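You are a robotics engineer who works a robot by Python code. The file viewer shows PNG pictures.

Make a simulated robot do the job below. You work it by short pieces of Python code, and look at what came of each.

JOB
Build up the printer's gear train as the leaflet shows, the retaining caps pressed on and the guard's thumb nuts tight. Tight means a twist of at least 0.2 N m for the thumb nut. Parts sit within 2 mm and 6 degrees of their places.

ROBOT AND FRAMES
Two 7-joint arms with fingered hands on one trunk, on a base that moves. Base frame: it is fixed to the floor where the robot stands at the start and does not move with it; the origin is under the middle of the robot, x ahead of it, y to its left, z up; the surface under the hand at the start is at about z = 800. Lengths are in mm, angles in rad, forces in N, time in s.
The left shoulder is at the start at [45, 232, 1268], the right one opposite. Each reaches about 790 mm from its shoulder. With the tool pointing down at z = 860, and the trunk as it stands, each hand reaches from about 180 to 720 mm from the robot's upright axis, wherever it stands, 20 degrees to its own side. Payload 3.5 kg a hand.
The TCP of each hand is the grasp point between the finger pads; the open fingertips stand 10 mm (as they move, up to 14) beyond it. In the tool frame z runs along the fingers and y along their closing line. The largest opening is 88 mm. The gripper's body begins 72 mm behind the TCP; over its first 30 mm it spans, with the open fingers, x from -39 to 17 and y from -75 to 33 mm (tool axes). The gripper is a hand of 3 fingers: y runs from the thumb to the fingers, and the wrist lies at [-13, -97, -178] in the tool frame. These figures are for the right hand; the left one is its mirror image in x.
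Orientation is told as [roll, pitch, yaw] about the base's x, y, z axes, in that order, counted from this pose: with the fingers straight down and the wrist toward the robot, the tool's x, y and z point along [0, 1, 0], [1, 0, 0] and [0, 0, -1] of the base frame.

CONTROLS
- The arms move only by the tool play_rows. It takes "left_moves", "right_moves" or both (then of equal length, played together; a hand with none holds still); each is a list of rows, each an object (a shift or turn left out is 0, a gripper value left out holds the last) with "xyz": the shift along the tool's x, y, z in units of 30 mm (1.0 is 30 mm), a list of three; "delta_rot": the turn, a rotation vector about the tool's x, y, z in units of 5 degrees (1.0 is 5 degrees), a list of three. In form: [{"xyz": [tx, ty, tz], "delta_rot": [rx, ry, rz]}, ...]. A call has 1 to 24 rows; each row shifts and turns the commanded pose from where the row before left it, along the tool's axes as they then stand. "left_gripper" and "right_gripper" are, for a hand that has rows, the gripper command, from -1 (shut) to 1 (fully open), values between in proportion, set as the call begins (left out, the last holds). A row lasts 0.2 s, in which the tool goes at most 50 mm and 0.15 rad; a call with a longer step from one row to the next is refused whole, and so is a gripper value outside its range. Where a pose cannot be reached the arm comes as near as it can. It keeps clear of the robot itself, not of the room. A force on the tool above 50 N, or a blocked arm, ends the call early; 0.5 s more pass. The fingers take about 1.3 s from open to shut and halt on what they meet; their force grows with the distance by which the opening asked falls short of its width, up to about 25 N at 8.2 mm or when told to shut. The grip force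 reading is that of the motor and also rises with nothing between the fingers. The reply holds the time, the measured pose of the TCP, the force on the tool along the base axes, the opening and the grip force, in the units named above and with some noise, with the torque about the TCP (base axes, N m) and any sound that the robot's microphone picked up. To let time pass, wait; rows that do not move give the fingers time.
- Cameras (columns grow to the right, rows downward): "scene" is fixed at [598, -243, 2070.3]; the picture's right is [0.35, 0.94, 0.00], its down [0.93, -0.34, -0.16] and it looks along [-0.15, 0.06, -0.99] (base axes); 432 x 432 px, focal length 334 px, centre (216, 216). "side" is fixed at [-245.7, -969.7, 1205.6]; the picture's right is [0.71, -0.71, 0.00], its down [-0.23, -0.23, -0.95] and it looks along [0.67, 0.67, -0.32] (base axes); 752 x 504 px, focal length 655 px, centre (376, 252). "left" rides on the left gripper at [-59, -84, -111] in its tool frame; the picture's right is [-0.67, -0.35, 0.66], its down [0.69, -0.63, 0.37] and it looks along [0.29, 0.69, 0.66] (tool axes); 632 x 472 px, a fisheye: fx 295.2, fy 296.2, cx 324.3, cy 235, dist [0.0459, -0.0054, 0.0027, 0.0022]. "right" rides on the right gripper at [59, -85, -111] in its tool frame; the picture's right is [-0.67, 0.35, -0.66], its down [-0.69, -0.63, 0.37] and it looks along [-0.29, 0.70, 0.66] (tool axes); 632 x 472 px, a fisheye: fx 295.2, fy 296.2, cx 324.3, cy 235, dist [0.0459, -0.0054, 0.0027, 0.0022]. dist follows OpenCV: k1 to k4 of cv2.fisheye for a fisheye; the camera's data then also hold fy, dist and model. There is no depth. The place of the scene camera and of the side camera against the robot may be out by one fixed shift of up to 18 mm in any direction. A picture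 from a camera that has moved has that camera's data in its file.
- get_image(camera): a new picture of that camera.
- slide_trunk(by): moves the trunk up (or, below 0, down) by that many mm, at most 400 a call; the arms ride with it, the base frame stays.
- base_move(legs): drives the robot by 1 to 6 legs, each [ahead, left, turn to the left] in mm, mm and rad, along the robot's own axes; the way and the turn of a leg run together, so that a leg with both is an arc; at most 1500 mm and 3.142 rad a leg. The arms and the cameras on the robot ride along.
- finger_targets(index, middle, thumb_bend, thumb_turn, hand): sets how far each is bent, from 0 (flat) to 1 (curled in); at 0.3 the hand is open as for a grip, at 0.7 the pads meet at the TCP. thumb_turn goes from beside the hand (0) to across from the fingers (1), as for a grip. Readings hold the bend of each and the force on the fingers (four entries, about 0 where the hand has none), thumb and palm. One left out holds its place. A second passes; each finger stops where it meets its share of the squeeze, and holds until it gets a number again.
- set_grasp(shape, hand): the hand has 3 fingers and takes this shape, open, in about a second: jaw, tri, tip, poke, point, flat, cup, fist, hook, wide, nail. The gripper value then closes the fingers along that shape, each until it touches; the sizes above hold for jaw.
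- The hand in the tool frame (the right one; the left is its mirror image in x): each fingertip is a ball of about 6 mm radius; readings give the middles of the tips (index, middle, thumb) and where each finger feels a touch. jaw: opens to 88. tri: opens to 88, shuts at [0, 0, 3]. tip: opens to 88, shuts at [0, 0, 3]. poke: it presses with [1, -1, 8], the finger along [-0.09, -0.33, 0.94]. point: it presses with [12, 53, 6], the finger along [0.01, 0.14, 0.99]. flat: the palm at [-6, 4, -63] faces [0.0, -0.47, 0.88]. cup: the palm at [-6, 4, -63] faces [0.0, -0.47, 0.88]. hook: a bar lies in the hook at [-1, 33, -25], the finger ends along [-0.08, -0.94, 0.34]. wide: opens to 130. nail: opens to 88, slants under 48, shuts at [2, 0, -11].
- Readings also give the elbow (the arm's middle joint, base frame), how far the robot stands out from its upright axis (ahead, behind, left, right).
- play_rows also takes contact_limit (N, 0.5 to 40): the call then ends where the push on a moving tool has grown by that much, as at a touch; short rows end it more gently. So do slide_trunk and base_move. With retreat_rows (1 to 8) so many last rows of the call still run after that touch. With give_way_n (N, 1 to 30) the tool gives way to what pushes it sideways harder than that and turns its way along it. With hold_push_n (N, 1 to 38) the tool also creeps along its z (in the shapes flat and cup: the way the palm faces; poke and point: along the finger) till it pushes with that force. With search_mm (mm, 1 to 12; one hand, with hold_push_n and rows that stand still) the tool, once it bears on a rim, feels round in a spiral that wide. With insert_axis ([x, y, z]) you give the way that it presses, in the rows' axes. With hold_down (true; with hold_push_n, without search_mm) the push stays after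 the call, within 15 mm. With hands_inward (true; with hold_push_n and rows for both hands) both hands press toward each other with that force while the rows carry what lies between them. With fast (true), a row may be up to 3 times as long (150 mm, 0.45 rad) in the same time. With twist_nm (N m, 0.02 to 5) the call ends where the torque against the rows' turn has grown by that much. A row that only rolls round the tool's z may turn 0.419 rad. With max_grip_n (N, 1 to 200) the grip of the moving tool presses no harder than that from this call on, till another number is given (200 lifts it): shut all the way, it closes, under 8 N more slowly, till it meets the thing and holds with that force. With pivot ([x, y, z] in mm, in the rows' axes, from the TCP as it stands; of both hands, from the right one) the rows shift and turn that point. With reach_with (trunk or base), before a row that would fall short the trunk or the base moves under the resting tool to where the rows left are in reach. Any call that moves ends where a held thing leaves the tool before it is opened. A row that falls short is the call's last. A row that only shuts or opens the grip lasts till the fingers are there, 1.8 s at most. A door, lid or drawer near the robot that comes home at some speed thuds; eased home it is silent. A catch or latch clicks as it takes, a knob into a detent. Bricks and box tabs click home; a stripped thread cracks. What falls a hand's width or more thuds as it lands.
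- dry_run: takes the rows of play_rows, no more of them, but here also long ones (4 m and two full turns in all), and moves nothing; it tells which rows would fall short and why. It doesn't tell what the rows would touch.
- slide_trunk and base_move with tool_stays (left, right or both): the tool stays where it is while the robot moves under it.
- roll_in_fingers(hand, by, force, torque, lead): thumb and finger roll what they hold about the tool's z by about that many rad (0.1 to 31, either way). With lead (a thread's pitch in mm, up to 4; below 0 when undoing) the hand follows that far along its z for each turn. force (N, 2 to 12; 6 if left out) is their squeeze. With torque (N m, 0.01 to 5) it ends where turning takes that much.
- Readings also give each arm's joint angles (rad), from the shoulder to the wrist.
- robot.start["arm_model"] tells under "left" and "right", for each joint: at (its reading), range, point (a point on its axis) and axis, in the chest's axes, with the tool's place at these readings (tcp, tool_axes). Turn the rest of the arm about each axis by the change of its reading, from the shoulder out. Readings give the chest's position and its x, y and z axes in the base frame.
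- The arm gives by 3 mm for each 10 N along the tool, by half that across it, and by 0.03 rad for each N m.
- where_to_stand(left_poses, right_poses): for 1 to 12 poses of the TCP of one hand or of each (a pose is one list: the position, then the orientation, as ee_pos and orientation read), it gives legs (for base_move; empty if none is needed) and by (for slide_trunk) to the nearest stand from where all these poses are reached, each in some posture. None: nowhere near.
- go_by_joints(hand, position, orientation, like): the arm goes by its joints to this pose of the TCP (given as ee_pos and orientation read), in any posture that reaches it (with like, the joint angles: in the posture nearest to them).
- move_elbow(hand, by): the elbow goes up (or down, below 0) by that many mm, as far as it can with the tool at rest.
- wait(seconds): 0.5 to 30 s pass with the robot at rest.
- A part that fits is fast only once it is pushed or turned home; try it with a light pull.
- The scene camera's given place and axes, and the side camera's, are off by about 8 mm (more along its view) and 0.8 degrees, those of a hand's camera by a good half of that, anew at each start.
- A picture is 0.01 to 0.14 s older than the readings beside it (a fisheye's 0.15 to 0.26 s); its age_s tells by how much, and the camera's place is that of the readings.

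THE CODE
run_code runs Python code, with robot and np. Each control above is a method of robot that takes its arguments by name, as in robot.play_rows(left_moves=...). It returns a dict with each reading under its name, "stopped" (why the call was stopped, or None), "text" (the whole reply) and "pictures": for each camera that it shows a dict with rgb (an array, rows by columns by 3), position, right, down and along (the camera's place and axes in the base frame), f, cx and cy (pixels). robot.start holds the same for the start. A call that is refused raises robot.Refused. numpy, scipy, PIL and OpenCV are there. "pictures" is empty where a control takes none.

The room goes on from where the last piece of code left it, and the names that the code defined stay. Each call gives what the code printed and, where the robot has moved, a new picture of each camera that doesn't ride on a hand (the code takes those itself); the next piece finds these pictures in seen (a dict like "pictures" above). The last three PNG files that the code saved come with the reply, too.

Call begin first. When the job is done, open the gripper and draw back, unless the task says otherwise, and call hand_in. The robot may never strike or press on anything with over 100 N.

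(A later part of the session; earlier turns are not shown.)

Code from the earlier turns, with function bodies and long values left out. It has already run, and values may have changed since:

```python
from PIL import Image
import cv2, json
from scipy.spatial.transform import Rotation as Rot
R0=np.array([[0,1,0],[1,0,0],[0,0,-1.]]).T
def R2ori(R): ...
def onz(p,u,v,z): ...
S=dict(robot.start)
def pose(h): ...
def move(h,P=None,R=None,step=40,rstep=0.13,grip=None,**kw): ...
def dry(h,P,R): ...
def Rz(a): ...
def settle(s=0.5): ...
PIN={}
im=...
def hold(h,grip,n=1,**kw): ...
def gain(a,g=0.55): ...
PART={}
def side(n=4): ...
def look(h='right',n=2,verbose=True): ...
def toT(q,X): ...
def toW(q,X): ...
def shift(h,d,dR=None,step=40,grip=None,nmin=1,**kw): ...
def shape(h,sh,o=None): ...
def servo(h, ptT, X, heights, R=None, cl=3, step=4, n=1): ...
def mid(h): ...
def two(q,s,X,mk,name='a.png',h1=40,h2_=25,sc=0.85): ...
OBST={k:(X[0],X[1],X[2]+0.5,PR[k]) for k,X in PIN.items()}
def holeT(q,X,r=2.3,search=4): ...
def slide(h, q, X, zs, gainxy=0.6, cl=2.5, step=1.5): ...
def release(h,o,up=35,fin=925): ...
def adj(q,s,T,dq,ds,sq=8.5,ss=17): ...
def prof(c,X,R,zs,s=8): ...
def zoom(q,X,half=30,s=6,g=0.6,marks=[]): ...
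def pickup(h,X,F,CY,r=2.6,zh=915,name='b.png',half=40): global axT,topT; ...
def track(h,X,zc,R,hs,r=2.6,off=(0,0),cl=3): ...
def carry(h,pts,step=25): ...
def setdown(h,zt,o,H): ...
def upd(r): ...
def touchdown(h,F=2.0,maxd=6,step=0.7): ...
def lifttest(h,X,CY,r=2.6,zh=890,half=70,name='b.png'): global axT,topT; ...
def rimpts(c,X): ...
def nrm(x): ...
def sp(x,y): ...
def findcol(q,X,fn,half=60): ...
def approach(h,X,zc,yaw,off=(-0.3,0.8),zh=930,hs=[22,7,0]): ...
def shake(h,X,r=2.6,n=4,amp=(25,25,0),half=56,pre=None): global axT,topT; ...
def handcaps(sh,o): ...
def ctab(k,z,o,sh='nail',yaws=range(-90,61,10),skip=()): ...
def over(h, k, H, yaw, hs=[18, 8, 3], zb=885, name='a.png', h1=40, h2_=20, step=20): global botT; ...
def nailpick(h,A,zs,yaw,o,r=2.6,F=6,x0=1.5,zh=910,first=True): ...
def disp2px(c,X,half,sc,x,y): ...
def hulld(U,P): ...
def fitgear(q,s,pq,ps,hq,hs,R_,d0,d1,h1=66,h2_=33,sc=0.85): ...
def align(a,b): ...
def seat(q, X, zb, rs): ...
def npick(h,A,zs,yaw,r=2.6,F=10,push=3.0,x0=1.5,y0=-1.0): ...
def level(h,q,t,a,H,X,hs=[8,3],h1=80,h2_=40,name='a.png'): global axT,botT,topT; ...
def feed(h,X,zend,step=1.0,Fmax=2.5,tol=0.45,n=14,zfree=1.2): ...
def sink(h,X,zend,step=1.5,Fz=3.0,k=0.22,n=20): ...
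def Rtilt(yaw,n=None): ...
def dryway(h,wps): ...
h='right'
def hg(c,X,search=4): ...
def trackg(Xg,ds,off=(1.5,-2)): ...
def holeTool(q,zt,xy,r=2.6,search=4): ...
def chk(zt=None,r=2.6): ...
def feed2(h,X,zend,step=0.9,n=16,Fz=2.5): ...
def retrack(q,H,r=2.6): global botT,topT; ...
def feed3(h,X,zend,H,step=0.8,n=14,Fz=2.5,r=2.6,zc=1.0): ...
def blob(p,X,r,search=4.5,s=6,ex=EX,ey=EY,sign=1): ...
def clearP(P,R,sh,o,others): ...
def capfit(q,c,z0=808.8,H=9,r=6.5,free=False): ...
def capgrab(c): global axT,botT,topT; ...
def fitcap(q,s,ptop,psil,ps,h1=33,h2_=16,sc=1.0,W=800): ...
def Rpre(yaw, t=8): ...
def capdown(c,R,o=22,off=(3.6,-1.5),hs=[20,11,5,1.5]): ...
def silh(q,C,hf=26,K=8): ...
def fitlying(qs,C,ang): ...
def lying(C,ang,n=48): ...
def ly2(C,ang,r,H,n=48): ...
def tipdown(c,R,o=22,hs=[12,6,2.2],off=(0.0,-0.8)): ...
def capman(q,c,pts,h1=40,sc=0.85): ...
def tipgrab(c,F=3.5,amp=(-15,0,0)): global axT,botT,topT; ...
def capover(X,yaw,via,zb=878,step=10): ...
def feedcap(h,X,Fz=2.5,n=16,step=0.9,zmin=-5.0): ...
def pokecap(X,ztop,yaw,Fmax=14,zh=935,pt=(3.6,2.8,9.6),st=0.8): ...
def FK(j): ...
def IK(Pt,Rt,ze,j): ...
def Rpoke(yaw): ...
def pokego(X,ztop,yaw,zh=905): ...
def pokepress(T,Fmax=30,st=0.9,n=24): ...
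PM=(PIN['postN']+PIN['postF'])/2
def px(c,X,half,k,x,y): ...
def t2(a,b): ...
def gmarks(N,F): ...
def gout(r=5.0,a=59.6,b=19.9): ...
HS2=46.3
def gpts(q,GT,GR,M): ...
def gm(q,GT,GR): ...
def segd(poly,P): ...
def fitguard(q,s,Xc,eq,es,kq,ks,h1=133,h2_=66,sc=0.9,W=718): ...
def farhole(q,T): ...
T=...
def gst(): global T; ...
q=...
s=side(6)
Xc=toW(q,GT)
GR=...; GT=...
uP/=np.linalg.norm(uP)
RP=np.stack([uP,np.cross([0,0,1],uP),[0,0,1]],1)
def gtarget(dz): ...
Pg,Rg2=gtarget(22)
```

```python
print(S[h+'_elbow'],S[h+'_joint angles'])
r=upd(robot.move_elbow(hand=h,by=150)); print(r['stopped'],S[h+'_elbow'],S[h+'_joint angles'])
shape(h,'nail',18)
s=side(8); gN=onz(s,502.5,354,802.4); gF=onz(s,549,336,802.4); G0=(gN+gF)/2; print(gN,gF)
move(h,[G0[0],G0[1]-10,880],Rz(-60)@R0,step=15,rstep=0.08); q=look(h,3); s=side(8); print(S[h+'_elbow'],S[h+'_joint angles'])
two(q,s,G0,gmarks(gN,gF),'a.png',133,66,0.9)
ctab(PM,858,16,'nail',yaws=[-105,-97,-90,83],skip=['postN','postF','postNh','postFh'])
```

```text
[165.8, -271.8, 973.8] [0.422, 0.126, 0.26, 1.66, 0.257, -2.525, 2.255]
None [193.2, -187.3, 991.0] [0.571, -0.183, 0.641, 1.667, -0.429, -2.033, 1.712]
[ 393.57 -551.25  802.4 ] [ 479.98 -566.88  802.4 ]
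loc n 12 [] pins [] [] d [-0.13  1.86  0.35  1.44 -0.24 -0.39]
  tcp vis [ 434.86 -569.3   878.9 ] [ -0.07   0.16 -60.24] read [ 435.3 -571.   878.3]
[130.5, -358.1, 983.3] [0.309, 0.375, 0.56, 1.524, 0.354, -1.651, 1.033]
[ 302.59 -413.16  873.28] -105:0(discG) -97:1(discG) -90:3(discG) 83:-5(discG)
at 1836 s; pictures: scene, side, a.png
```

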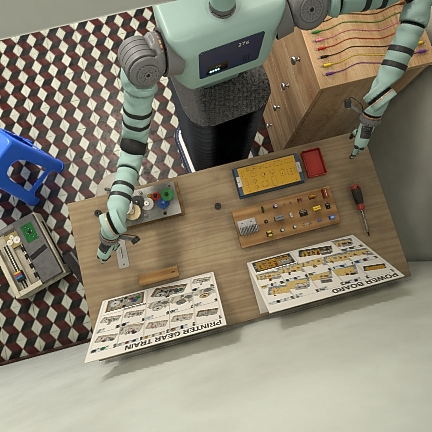

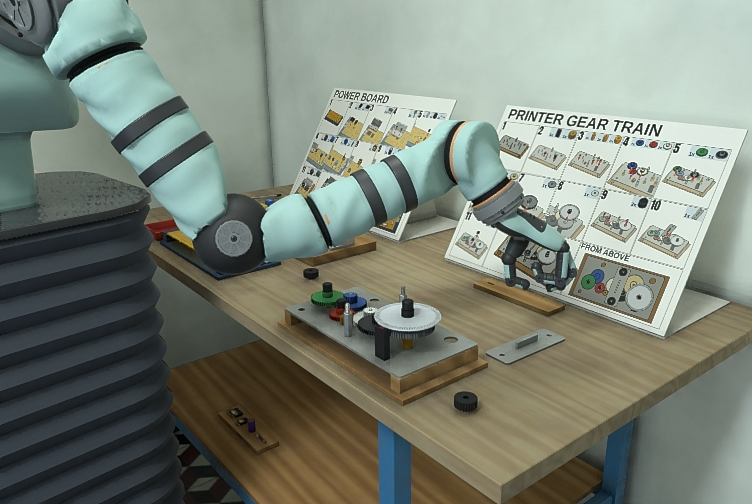

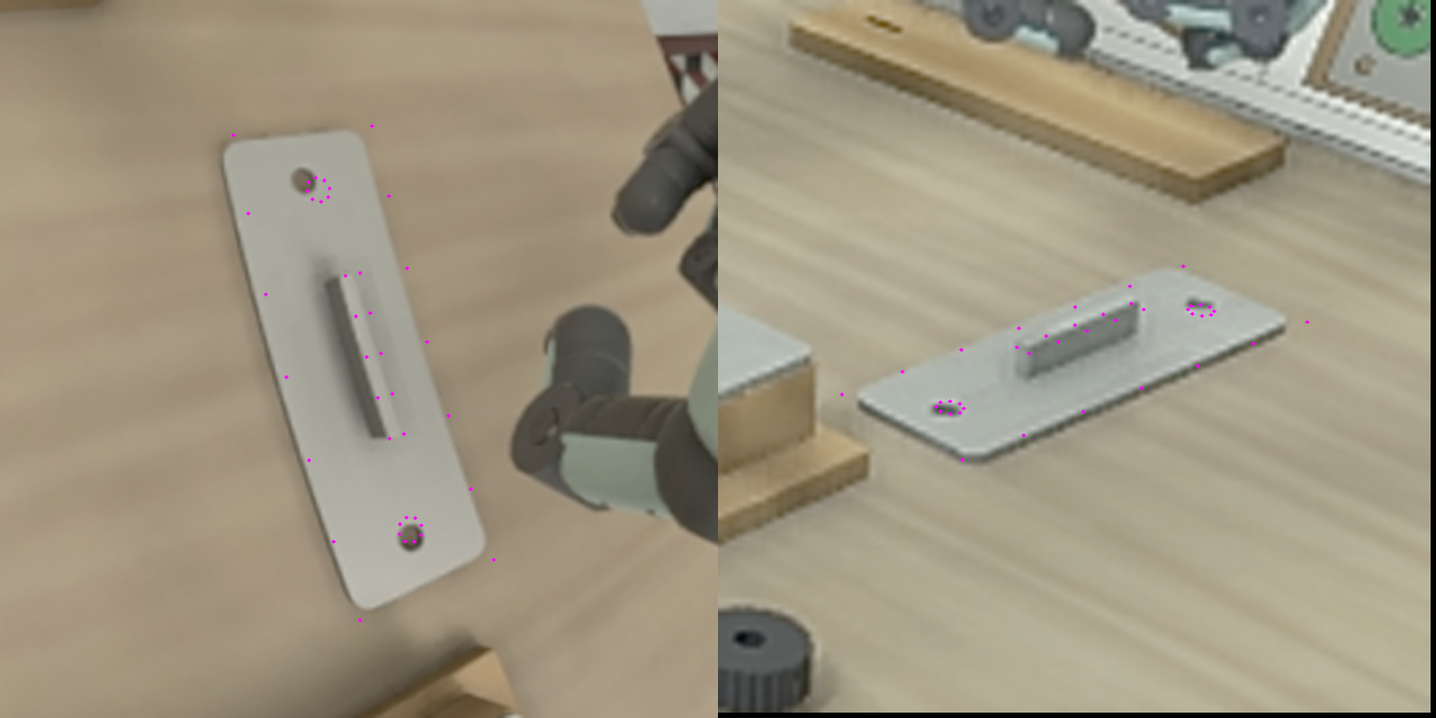

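```python
gF2=onz(q,*disp2px(q,G0,133,0.9,304,180),802.4); gN2=onz(q,*disp2px(q,G0,133,0.9,411,537),802.4); gF,gN=gF2,gN2; G0=(gF+gN)/2; print(gF,gN,np.linalg.norm(gF-gN))
r=upd(robot.move_elbow(hand=h,by=170)); print(r['stopped'],S[h+'_elbow'],S[h+'_joint angles'])
assert S[h+'_elbow'][2]>1080 and S[h+'_elbow'][1]<-400
yg=np.degrees(np.arctan2(*(gF-gN)[1::-1]))-90; R=Rz(yg)@R0; pt=np.array([2.3,-1.0,-3.9])
print(yg,dry(h,G0-R@pt,R).split('\n')[0])
move(h,G0-R@pt+[0,0,60],R,step=12,rstep=0.08); print(S[h+'_elbow'],S[h+'_joint angles'])
if S[h+'_elbow'][2]<1080: r=upd(robot.move_elbow(hand=h,by=1130-S[h+'_elbow'][2])); print(S[h+'_elbow'])
move(h,G0-R@pt+[0,0,32],R,step=10)
q=servo(h,pt,G0,[18,10,3],R,cl=3.5); q=look(h,2,False); s=side(6); print(S[h+'_elbow'],S[h+'_joint angles'])
two(q,s,G0,gmarks(gN,gF),'a.png',133,66,0.9)
```

```text
[ 483.35 -564.11  802.4 ] [ 391.77 -550.53  802.4 ] 92.57659199006379
None [105.1, -520.7, 1153.5] [0.304, 1.279, -0.557, 1.529, 0.99, -1.335, 1.881]
-98.4344038736356 every row is in reach
[155.8, -481.4, 1111.2] [0.48, 1.04, -0.559, 1.314, 1.168, -1.943, 2.581]
  at [ 0.01  0.02 18.35] d [ 0.23  0.59 -0.76] F [-0.25, 0.01, 0.3]
  at [ 0.74 -0.59 10.16] d [ 0.21  0.23 -0.2 ] F [0.06, -0.24, 0.29]
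  at [-0.65 -1.52  2.49] d [0. 0. 0.] F [-0.21, 0.08, 0.15]
[168.7, -459.7, 1088.0] [0.492, 0.935, -0.621, 1.122, 1.016, -1.742, 2.494]
at 1848 s; pictures: scene, side, a.png
```

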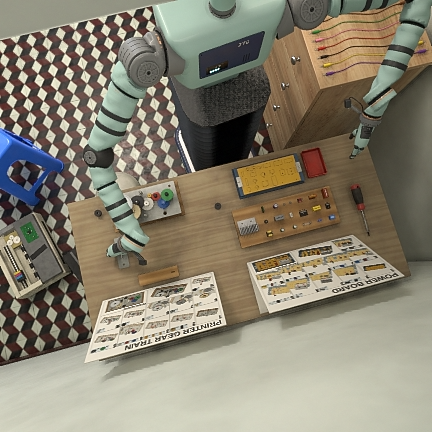

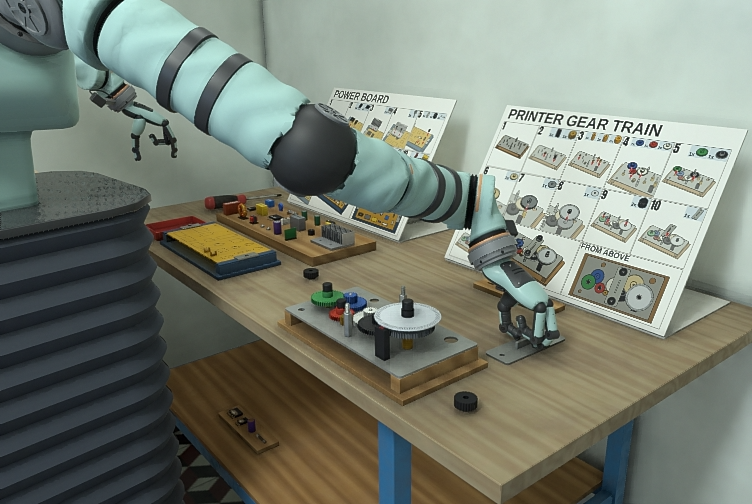

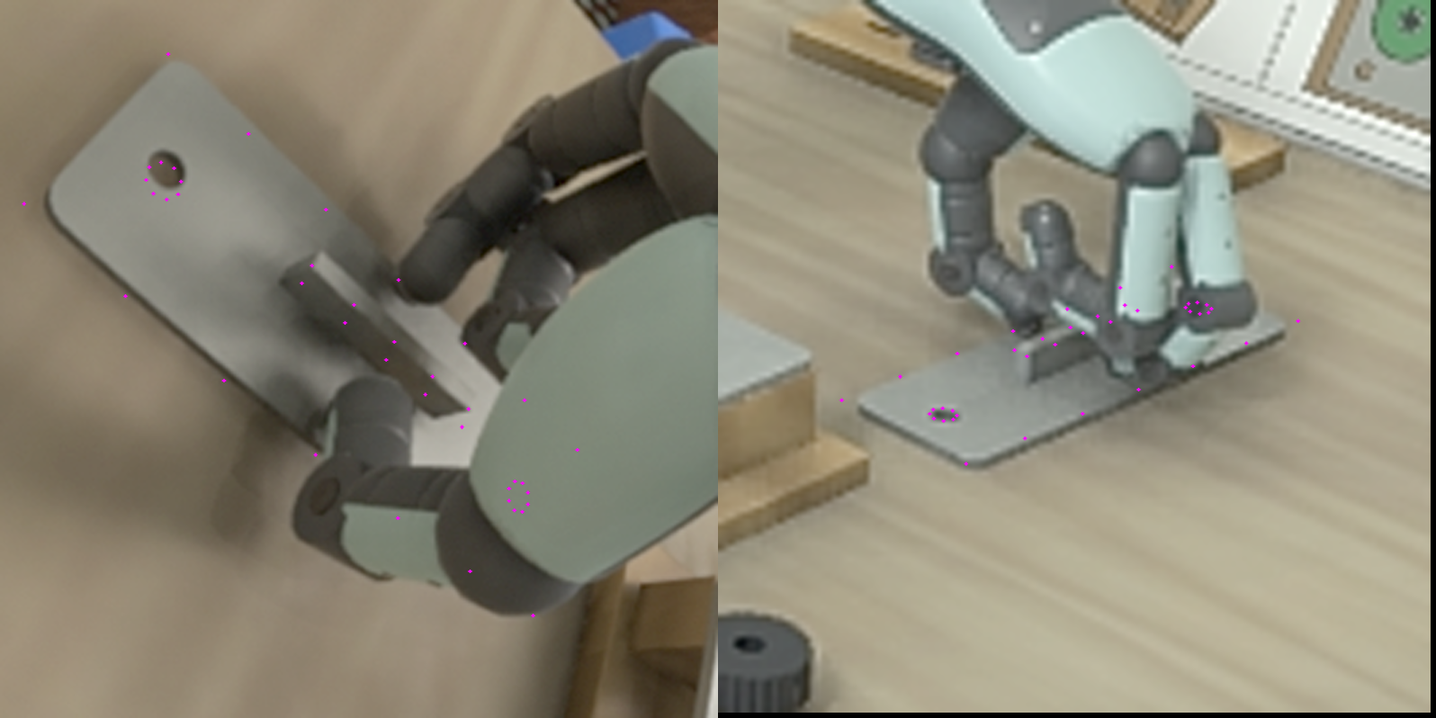

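```python
touchdown(h,1.5,6,0.8)
hold(h,-1,3,max_grip_n=9,hold_push_n=3); settle(1.0); print(S[h+'_opening'],S[h+'_fingertips'],S[h+'_finger forces'],S[h+'_touch'],S[h+'_mean force'])
q=look(h,2,False); GT=toT(q,G0); GT[1]=mid(h)[1]; GR=np.diag([1.,-1,-1]); T=GT+[HS2,0,0]; print(GT); q=gst()
shift(h,[0,0,7],step=2); settle(1.0); q=gst()
for d in([15,10,0],[-15,-10,0],[0,15,2]):
    shift(h,d,step=10); settle(1.5); q=gst()
print(S[h+'_touch']); s=side(6); Xc=toW(q,GT); two(q,s,Xc,gm(q,GT,GR),'a.png',133,66,0.9)
```

```text
z [436.4, -558.9, 800.4] [-0.18, 0.21, 0.09] [0.1, 0.1, 0.0, 0.1, 0.0, 0.1] None
   z [436.4, -558.6, 799.9] [-0.1, 0.11, 0.17] [0.1, 0.1, 0.1, 0.0, 0.1, 0.0] None
   z [435.3, -557.5, 799.1] [-0.11, -0.08, -0.2] [0.0, 0.1, 0.0, 0.0, 0.1, 0.0] None
   z [435.8, -558.8, 798.7] [-0.19, 0.02, 0.24] [0.3, 0.0, 0.0, 0.1, 0.0, 0.0] None
   z [435.7, -558.5, 798.6] [0.22, -0.36, 1.07] [1.2, 0.0, 0.1, 0.1, 0.0, 0.0] [[5.7, 11.7, -4.9], None, None]
   z [435.8, -558.5, 798.7] [-0.12, -0.99, 3.48] [3.7, 0.1, 0.1, 0.0, 0.0, 0.0] [[5.7, 12.5, -5.0], None, None]
1.5 [[3.3, 4.2, -11.0], [-7.0, -3.5, -48.3], [2.6, -7.6, -12.3]] [9.2, 0.0, 0.0, 0.0, 6.6, 0.0] [[2.0, 2.1, -6.3], None, [1.6, -4.1, -10.2]] [0.0, -0.92, 1.96]
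[ 2.79 -1.7  -4.4 ]
1856.5 [49.36 -0.23 -4.4 ] [8.9, 0.0, 0.0, 0.0, 6.6, 0.0] [[3.3, 4.2, -11.0], [-6.4, -1.3, -49.3], [2.6, -7.6, -12.3]] 1.66
1859.2 [49.58 -2.2  -4.4 ] [6.0, 0.0, 0.1, 0.0, 6.1, 0.1] [[3.3, 4.2, -11.0], [-6.4, -1.3, -49.3], [2.6, -7.6, -12.3]] -1.33
1862.0 [49.61 -2.53 -4.4 ] [6.0, 0.1, 0.0, 0.0, 6.1, 0.0] [[3.3, 4.2, -11.0], [-6.4, -1.3, -49.3], [2.6, -7.6, -12.3]] -1.39
1864.9 [49.66 -2.79 -4.4 ] [6.0, 0.0, 0.0, 0.0, 6.0, 0.0] [[3.3, 4.2, -11.0], [-6.4, -1.3, -49.3], [2.6, -7.6, -12.3]] -1.08
1867.6 [49.66 -3.17 -4.4 ] [6.1, 0.1, 0.0, 0.0, 6.0, 0.1] [[3.3, 4.2, -11.0], [-6.4, -1.3, -49.3], [2.6, -7.6, -12.3]] -0.62
[[1.0, -0.1, -8.7], None, [1.0, -4.3, -8.6]]
at 1868 s; pictures: scene, side, a.png
```

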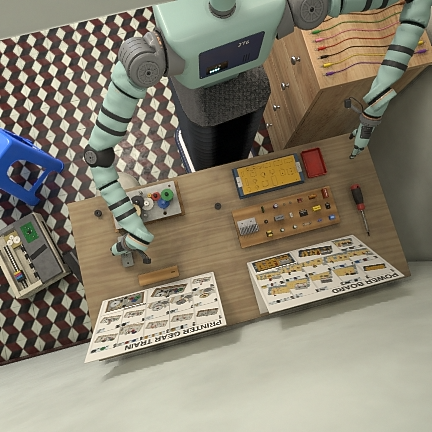

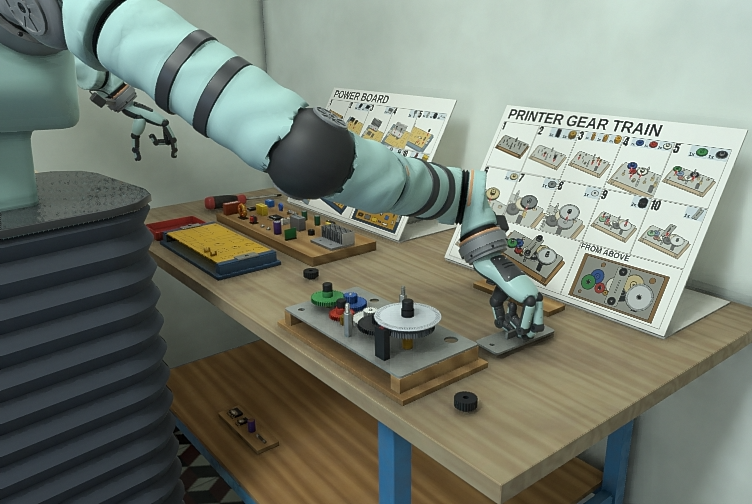

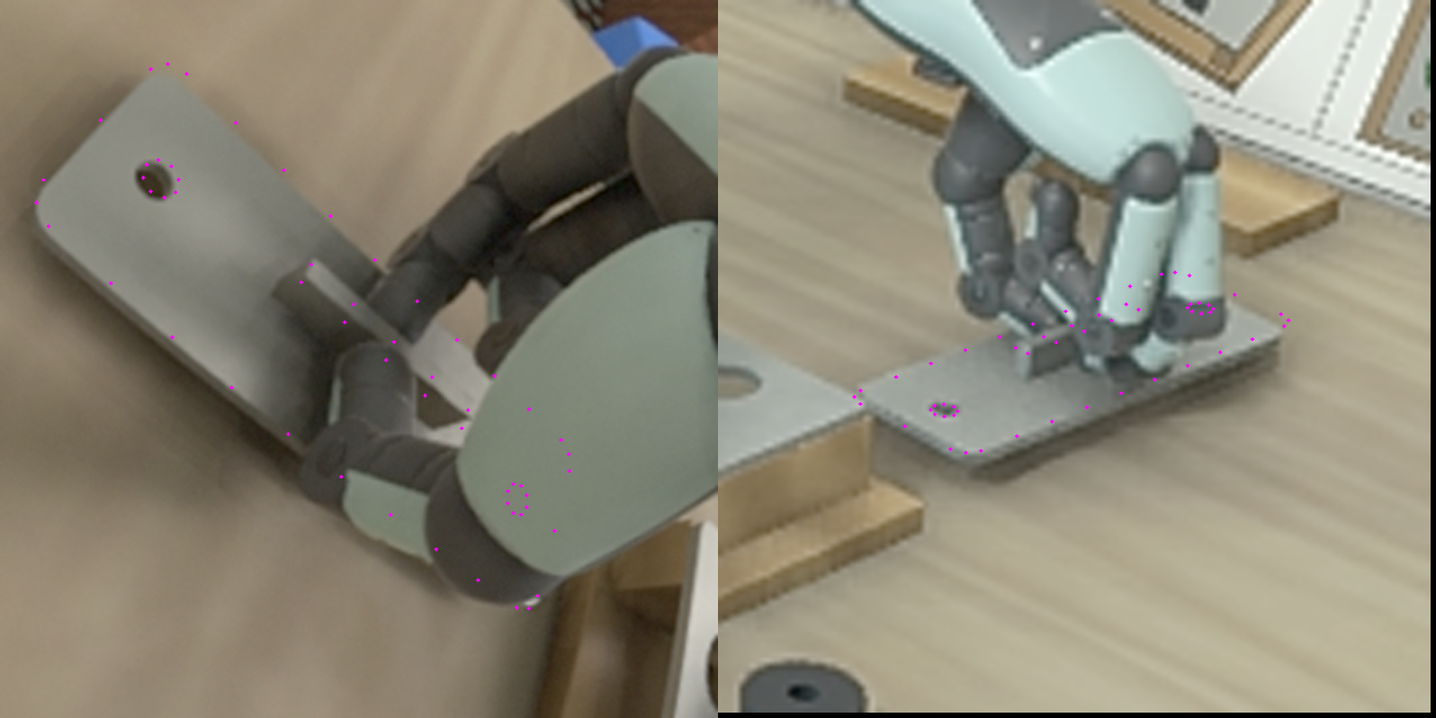

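```python
import inspect
print(OBST)
P,R=pose(h); print(P,np.degrees(R2ori(R)))
Pt,Rt=gtarget(20); print(Pt,np.degrees(R2ori(Rt)))
print(dryway(h,[(P+[0,0,100],R),(np.array([425,-425,908]),Rt),(Pt+[0,0,10],Rt),(Pt+[0,0,-25],Rt)]))
```

```text
{'green': (np.float64(300.36425778036323), np.float64(-319.17235720614417), np.float64(860.7977057155992), 2.5), 'blue': (np.float64(322.46491579554845), np.float64(-342.346302635099), np.float64(849.2877404990314), 2.5), 'red': (np.float64(289.0642495656224), np.float64(-360.5215815941756), np.float64(851.4556705108248), 2.5), 'motor': (np.float64(277.94), np.float64(-381.95), np.float64(839.5), 1.5), 'white': (np.float64(303.817103545862), np.float64(-401.2982478448939), np.float64(849.9166434067148), 2.5), 'black': (np.float64(287.58753277471527), np.float64(-433.3783550567055), np.float64(858.1831968391122), 2.5), 'beige': (np.float64(316.7549271810999), np.float64(-459.4100982795937), np.float64(867.0168517313657), 2.5), 'grey': (np.float64(283.8282869011522), np.float64(-485.65943023212606), np.float64(889.0328197316167), 2.5), 'postN': (np.float64(256.652524563391), np.float64(-407.6306575921361), 873.8, 2.7), 'postF': (np.float64(348.523201331192), np.float64(-418.6915454399457), 873.8, 2.7), 'postNh': (np.float64(256.652524563391), np.float64(-407.6306575921361), 860, 5.8), 'postFh': (np.float64(348.523201331192), np.float64(-418.6915454399457), 860, 5.8), 'brassG': (np.float64(277.94), np.float64(-381.95), 841.5, 9), 'sens0': (np.float64(243.90753437084987), np.float64(-485.56917511175806), 868, 5.5), 'sens1': (np.float64(244.4648790318815), np.float64(-480.60033551595507), 868, 5.5), 'sens2': (np.float64(245.02222369291314), np.float64(-475.6314959201521), 868, 5.5), 'spG': (np.float64(300.36425778036323), np.float64(-319.17235720614417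), 839.5, 7), 'spK': (np.float64(287.58753277471527), np.float64(-433.3783550567055), 839.5, 7), 'spBe': (np.float64(316.7549271810999), np.float64(-459.4100982795937), 848, 7), 'spGr': (np.float64(283.8282869011522), np.float64(-485.65943023212606), 857.5, 7), 'redG': (np.float64(289.0642495656224), np.float64(-360.5215815941756), 837, 17), 'redH': (np.float64(289.0642495656224), np.float64(-360.5215815941756), 845, 7.3), 'whiteG': (np.float64(303.817103545862), np.float64(-401.2982478448939), 837, 25), 'whiteH': (np.float64(303.817103545862), np.float64(-401.2982478448939), 847, 10), 'blueG': (np.float64(322.46491579554845), np.float64(-342.346302635099), 837, 23), 'blueH': (np.float64(322.46491579554845), np.float64(-342.346302635099), 847, 10), 'blackG': (np.float64(287.58753277471527), np.float64(-433.3783550567055), 845.5, 28), 'blackH': (np.float64(287.58753277471527), np.float64(-433.3783550567055), 855.5, 10), 'beigeG': (np.float64(316.7549271810999), np.float64(-459.4100982795937), 855, 31), 'beigeH': (np.float64(316.7549271810999), np.float64(-459.4100982795937), 865.5, 11), 'greenG': (np.float64(300.36425778036323), np.float64(-319.17235720614417), 846, 24), 'greenH': (np.float64(300.36425778036323), np.float64(-319.17235720614417), 854, 7.3), 'greyG': (np.float64(283.8282869011522), np.float64(-485.65943023212606), 864, 33), 'greyH': (np.float64(283.8282869011522), np.float64(-485.65943023212606), 872, 7.3), 'discG': (np.float64(283.8282869011522), np.float64(-485.65943023212606), 873.5, 41), 'discH': (np.float64(283.8282869011522), np.float64(-485.65943023212606), 881.5, 7.3), 'greenC': (np.float64(300.36425778036323), np.float64(-319.17235720614417), 864.5, 7), 'redC': (np.float64(289.0642495656224), np.float64(-360.5215815941756), 856, 7), 'greyC': (np.float64(283.8282869011522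), np.float64(-485.65943023212606), 892, 7)}
[ 435.6 -542.9  805.3] [  0.    -0.11 -98.49]
[ 299.62 -414.52  888.88] [  0.     0.   -96.87]
every row is in reach
right fingertips at the last pose, as now bent (base frame): [[301.0, -419.0, 876.0], [292.0, -411.0, 913.0], [302.0, -406.0, 876.0]]
at 1868 s; pictures: scene, side
```

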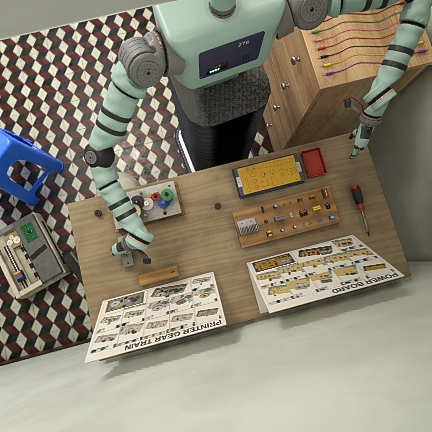

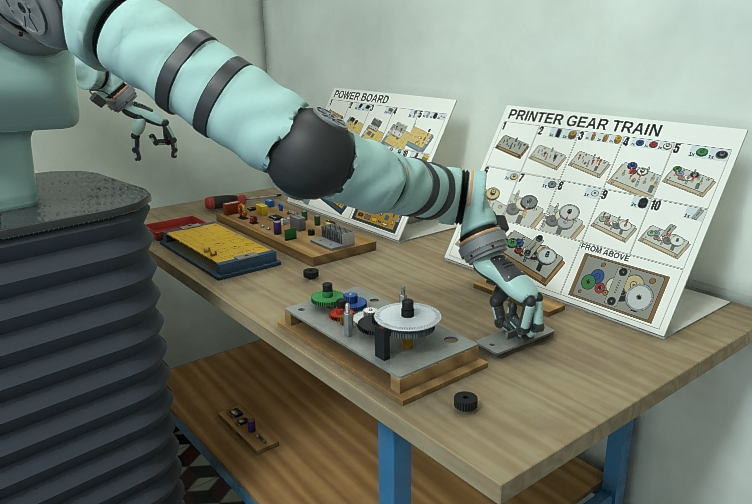

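```python
q=gst()
shift(h,[0,0,25],step=8)
q=gst(); s=side(2)
Xc=toW(q,GT)
two(q,s,Xc,gm(q,GT,GR),'a.png',133,66,0.9)
print(pose(h)[0],S[h+'_elbow'] if h+'_elbow' in S else [k for k in S if 'elbow' in k])
```

```text
1868.1 [49.65 -3.18 -4.4 ] [6.0, 0.0, 0.0, 0.1, 6.0, 0.1] [[3.3, 4.2, -11.0], [-6.4, -1.3, -49.3], [2.6, -7.6, -12.3]] -0.93
1869.9 [49.42 -2.66 -4.4 ] [7.4, 0.0, 0.0, 0.0, 7.3, 0.0] [[3.0, 3.4, -11.2], [-6.4, -1.3, -49.3], [2.6, -7.6, -12.3]] -1.13
[ 435.8 -542.7  829.9] [158.3, -467.2, 1089.7]
at 1870 s; pictures: scene, side, a.png
```

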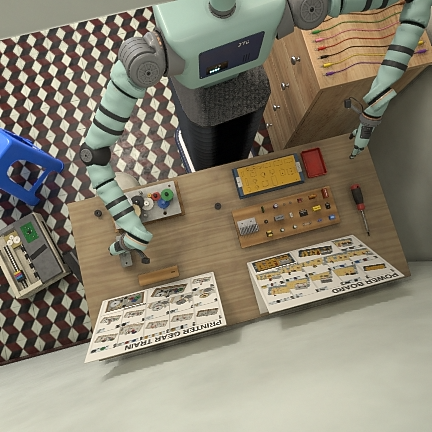

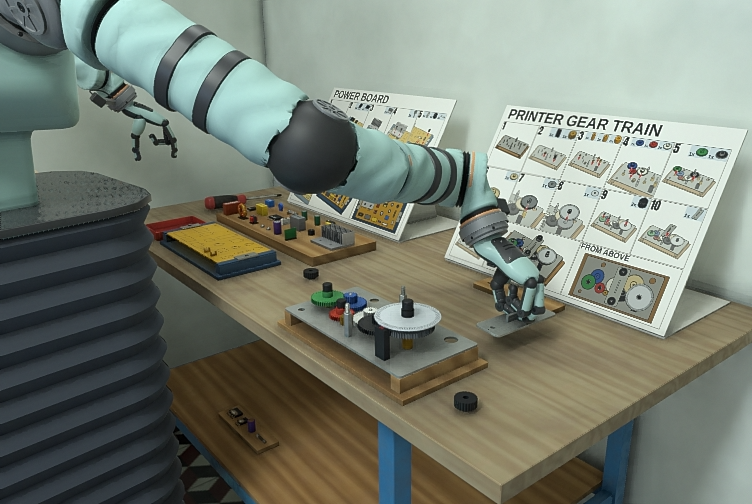

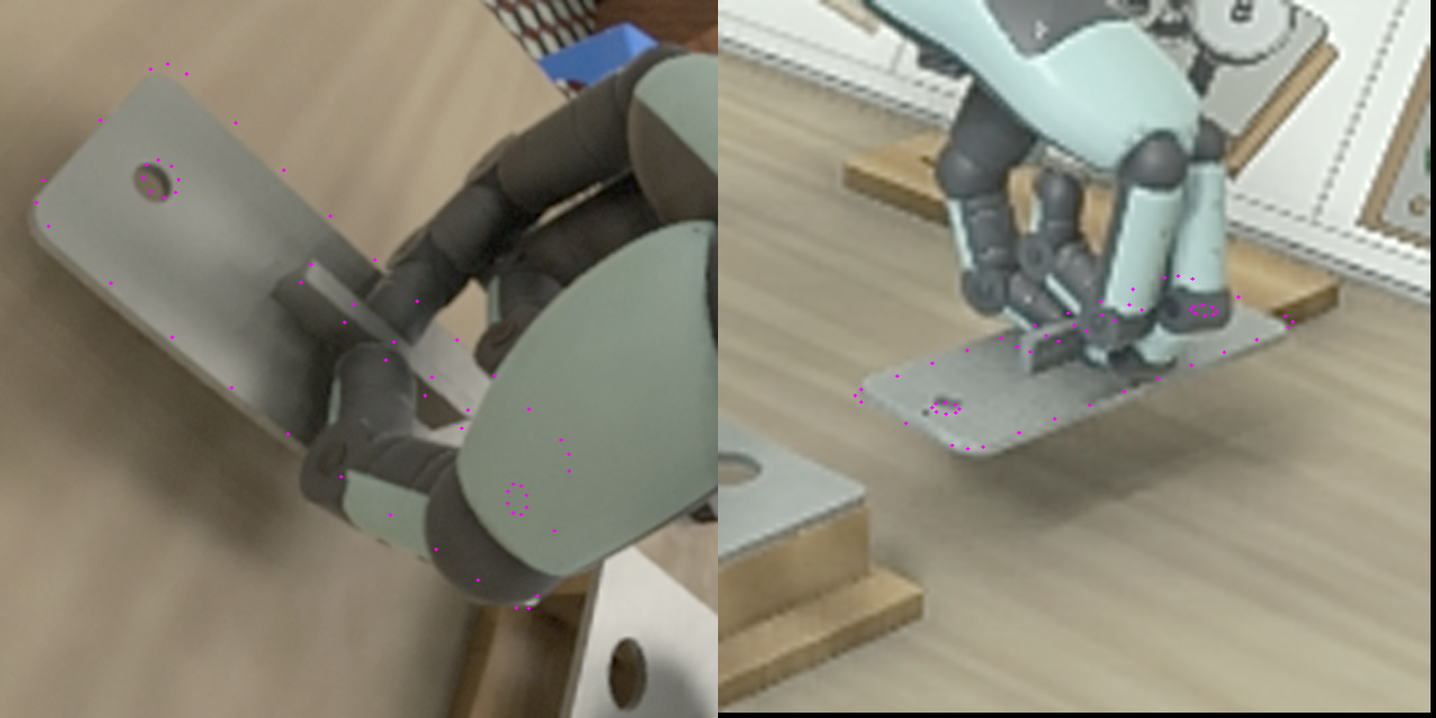

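```python
eq=[(130,98),(100,128),(60,170),(200,104),(250,150),(300,198),(350,247),(60,247),(120,296),(200,363)]
es=[(900,366),(960,349),(885,410),(925,433),(1020,436),(1100,405),(1230,349)]
kq=[([HS2,0,0],(153,181)),([20,0,8],(311,262))]
ks=[([-HS2,0,0],(947,403))]
GT2,GR2=fitguard(q,s,Xc,eq,es,kq,ks)
two(q,s,Xc,gm(q,GT2,GR2),'a.png',133,66,0.9)
for i in range(3):
    settle(1.0); q2=gst()
```

```text
guard [-0.45 -0.33 -0.66  4.11 -0.55 -1.56] rms 2.73 sd [0.25 0.32 0.39 0.77 0.53 0.42]
1871.4 [49.53 -2.93 -4.4 ] [7.3, 0.0, 0.1, 0.1, 7.3, 0.0] [[3.0, 3.4, -11.2], [-6.4, -1.3, -49.3], [2.6, -7.6, -12.3]] -1.08
1872.9 [49.52 -2.93 -4.4 ] [7.3, 0.0, 0.0, 0.1, 7.4, 0.0] [[3.0, 3.4, -11.2], [-6.4, -1.3, -49.3], [2.6, -7.6, -12.3]] -1.13
1874.4 [49.54 -2.92 -4.4 ] [7.3, 0.1, 0.0, 0.0, 7.2, 0.0] [[3.0, 3.4, -11.2], [-6.4, -1.3, -49.3], [2.6, -7.6, -12.3]] -0.95
at 1874 s; pictures: scene, side, a.png
```

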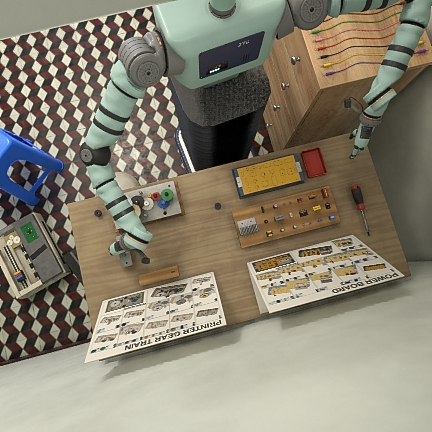

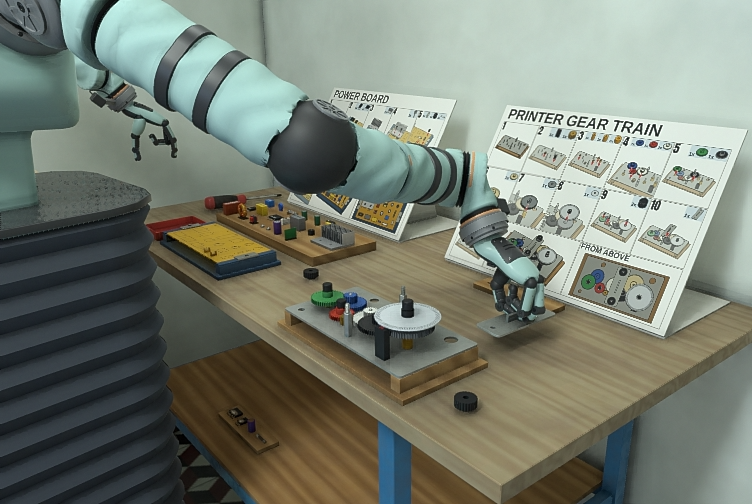

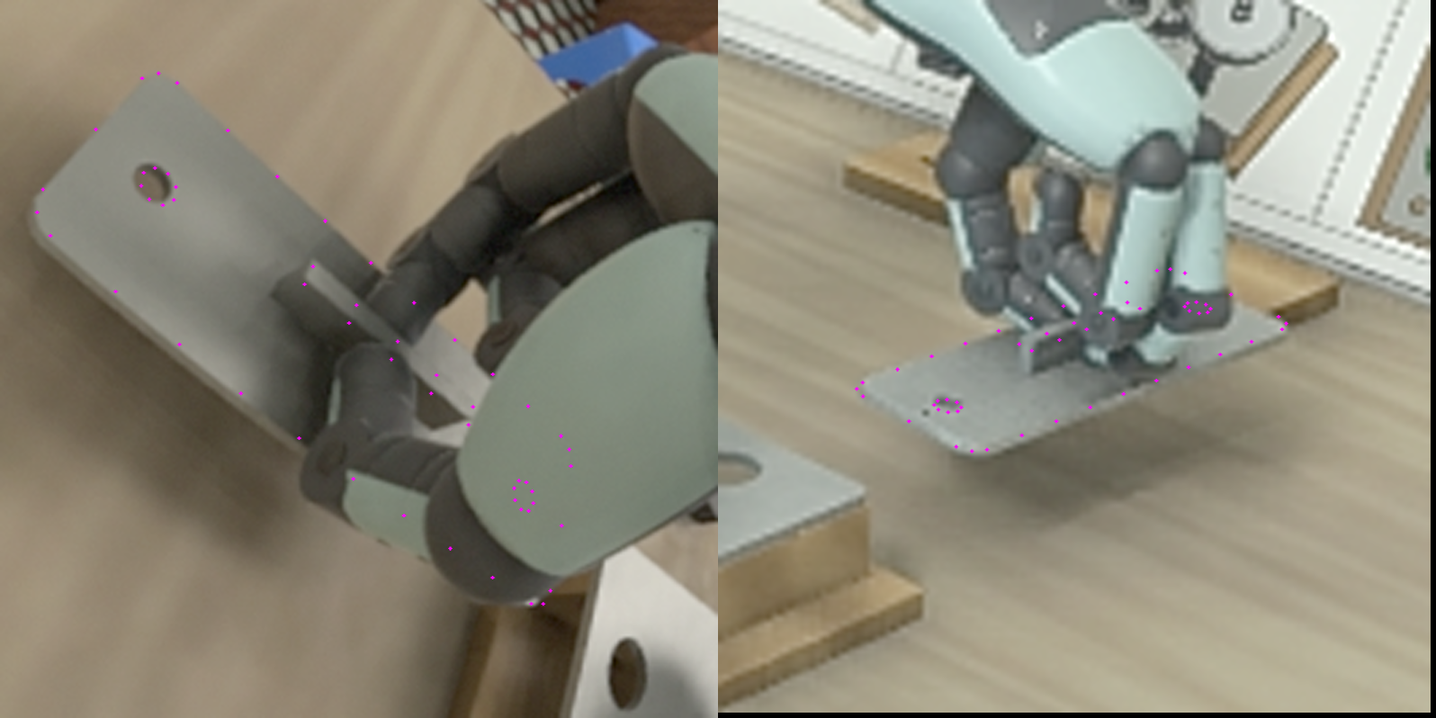

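```python
GT,GR=GT2,GR2
P,R=pose(h)
move(h,[P[0],P[1],903],R,step=12); q=gst(); print(S[h+'_elbow'],S[h+'_joint angles'] if h+'_joint angles' in S else '')
move(h,[420,-428,903],R,step=14); q=gst(); print(S[h+'_elbow'],pose(h)[0])
print([k for k in S if k.startswith('right')])
```

```text
1876.7 [53.5  -2.18 -4.4 ] [6.4, 0.0, 0.1, 0.0, 6.5, 0.0] [[3.0, 3.4, -11.2], [-6.4, -1.3, -49.3], [2.6, -7.6, -12.3]] -1.03
[152.7, -488.9, 1118.4] [0.475, 1.08, -0.487, 1.452, 1.3, -2.15, 2.693]
1879.6 [51.49  2.04 -4.4 ] [6.6, 0.0, 0.0, 0.0, 7.0, 0.0] [[3.0, 4.1, -11.5], [-6.4, -1.3, -49.3], [2.6, -7.6, -12.3]] -0.82
[149.3, -351.5, 988.6] [ 420.2 -429.9  902.5]
['right_ee_pos', 'right_orientation', 'right_wrist_force', 'right_moment', 'right_opening', 'right_grasp_force', 'right_shape', 'right_bend', 'right_finger forces', 'right_fingertips', 'right_joint angles', 'right_elbow', "right joints allow a turn about the tool's z of", 'right_mean force', 'right hand out of reach, approached as far as the arm can', 'right_touch']
at 1880 s; pictures: scene, side
```

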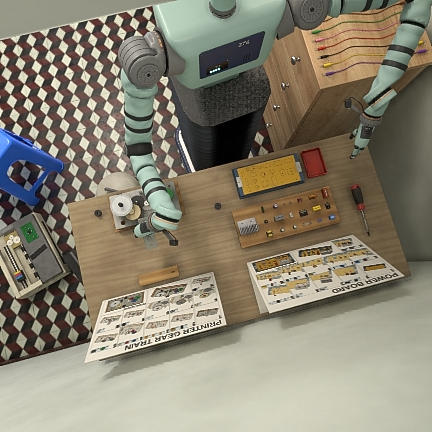

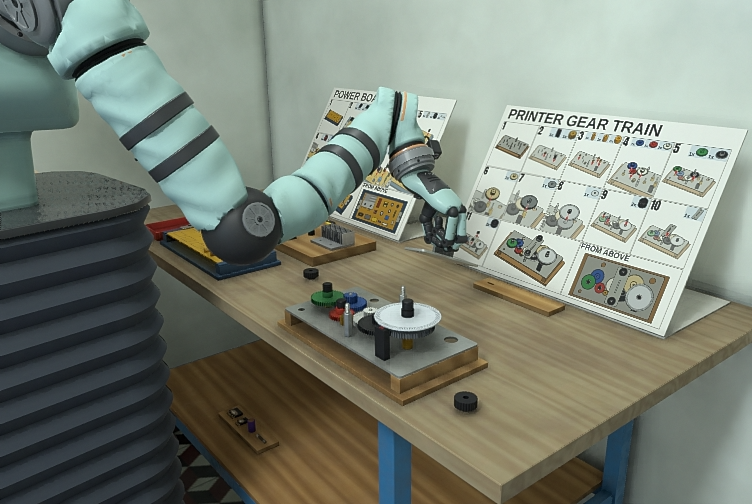

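```python
s=side(2); Xc=toW(q,GT)
two(q,s,Xc,gm(q,GT,GR),'a.png',133,66,0.9)
print(S.get('right hand out of reach, approached as far as the arm can'), np.degrees(R2ori(pose(h)[1])), S['right_joint angles'])
```

```text
row 1 [ -0.06  -0.23 -98.66] [0.353, 0.396, 0.056, 1.703, 0.998, -2.875, 2.806]
at 1880 s; pictures: a.png
```

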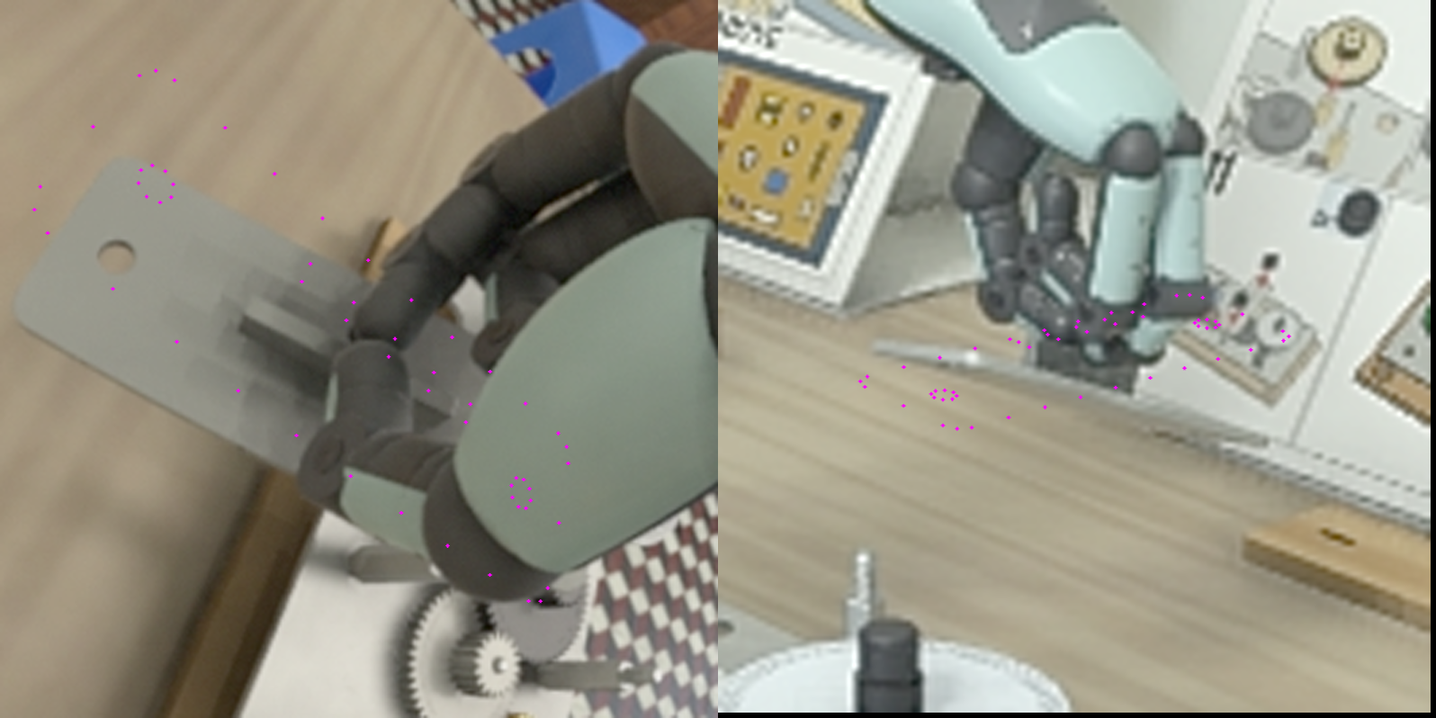

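```python
for px,z in [((473,281),810),((545,308),810),((565,303),810),((493,277),810),((487,363),810),((285,327),810)]:
    print(px,onz(s,np.array(px,float),z))
from PIL import Image
im=cv2.resize(gain(s['rgb'],0.8)[200:430,260:600],None,fx=4,fy=4,interpolation=cv2.INTER_CUBIC); Image.fromarray(im).save('a.png')
print({k:v for k,v in PART.items()})
```

```text
Traceback (most recent call last):
  File "code218", line 2, in <module>
    print(px,onz(s,np.array(px,float),z))
             ~~~^^^^^^^^^^^^^^^^^^^^^^^^
TypeError: onz() missing 1 required positional argument: 'z'
at 1880 s; pictures: none, as the robot has not moved
```

```python
for px,z in [((473,281),810),((545,308),810),((565,303),810),((493,277),810),((487,363),810),((285,327),810)]:
    print(px,onz(s,px[0],px[1],z))
from PIL import Image
im=cv2.resize(gain(s['rgb'],0.8)[200:430,260:600],None,fx=4,fy=4,interpolation=cv2.INTER_CUBIC); Image.fromarray(im).save('a.png')
print({k:v for k,v in PART.items()})
```

```text
(473, 281) [ 558.3  -379.51  810.  ]
(545, 308) [ 542.94 -521.79  810.  ]
(565, 303) [ 579.23 -533.53  810.  ]
(493, 277) [ 595.18 -392.57  810.  ]
(487, 363) [ 348.69 -559.12  810.  ]
(285, 327) [ 240.75 -295.47  810.  ]
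{'cap1': array([ 564.57, -434.74,  813.22]), 'cap2': array([ 569.17, -469.51,  812.74]), 'cap3': array([ 570.95, -492.8 ,  812.64]), 'white': array([ 449.67, -441.85,  816.1 ]), 'beige': array([ 487.33, -548.22,  816.55]), 'black': array([ 506.44, -241.75,  817.13]), 'disc': array([ 498.73, -649.31,  808.54]), 'nut': array([ 263.77, -591.92,  812.68]), 'gF': array([ 323.65, -669.54,  804.34]), 'gN': array([ 233.31, -652.56,  803.41])}
at 1880 s; pictures: a.png
```

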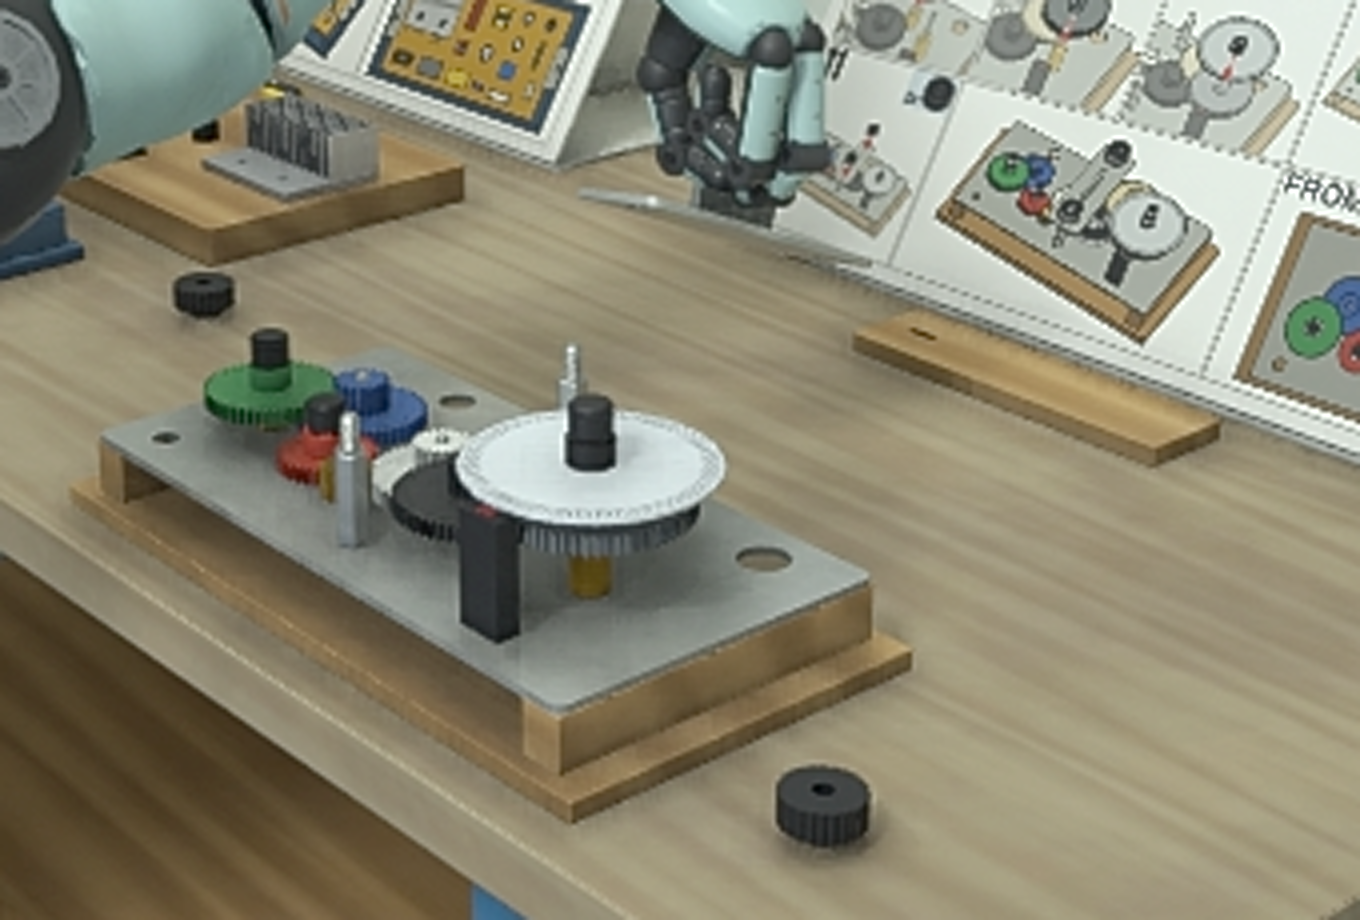

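```python
P,R=pose(h)
move(h,[448,-436,885],R,step=6); print(S['right_elbow'],S['right_finger forces'])
move(h,[450,-445,845],R,step=6); print(S['right_elbow'],S['right_finger forces'])
q=look(h,1,False); s=side(2); Xc=toW(q,GT)
two(q,s,Xc,[],'a.png',133,66,0.9)
```

```text
[168.9, -348.8, 997.1] [6.5, 0.1, 0.1, 0.0, 7.0, 0.1]
[160.2, -364.2, 1002.2] [7.0, 0.0, 0.0, 0.0, 7.0, 0.0]
at 1884 s; pictures: scene, side, a.png
```

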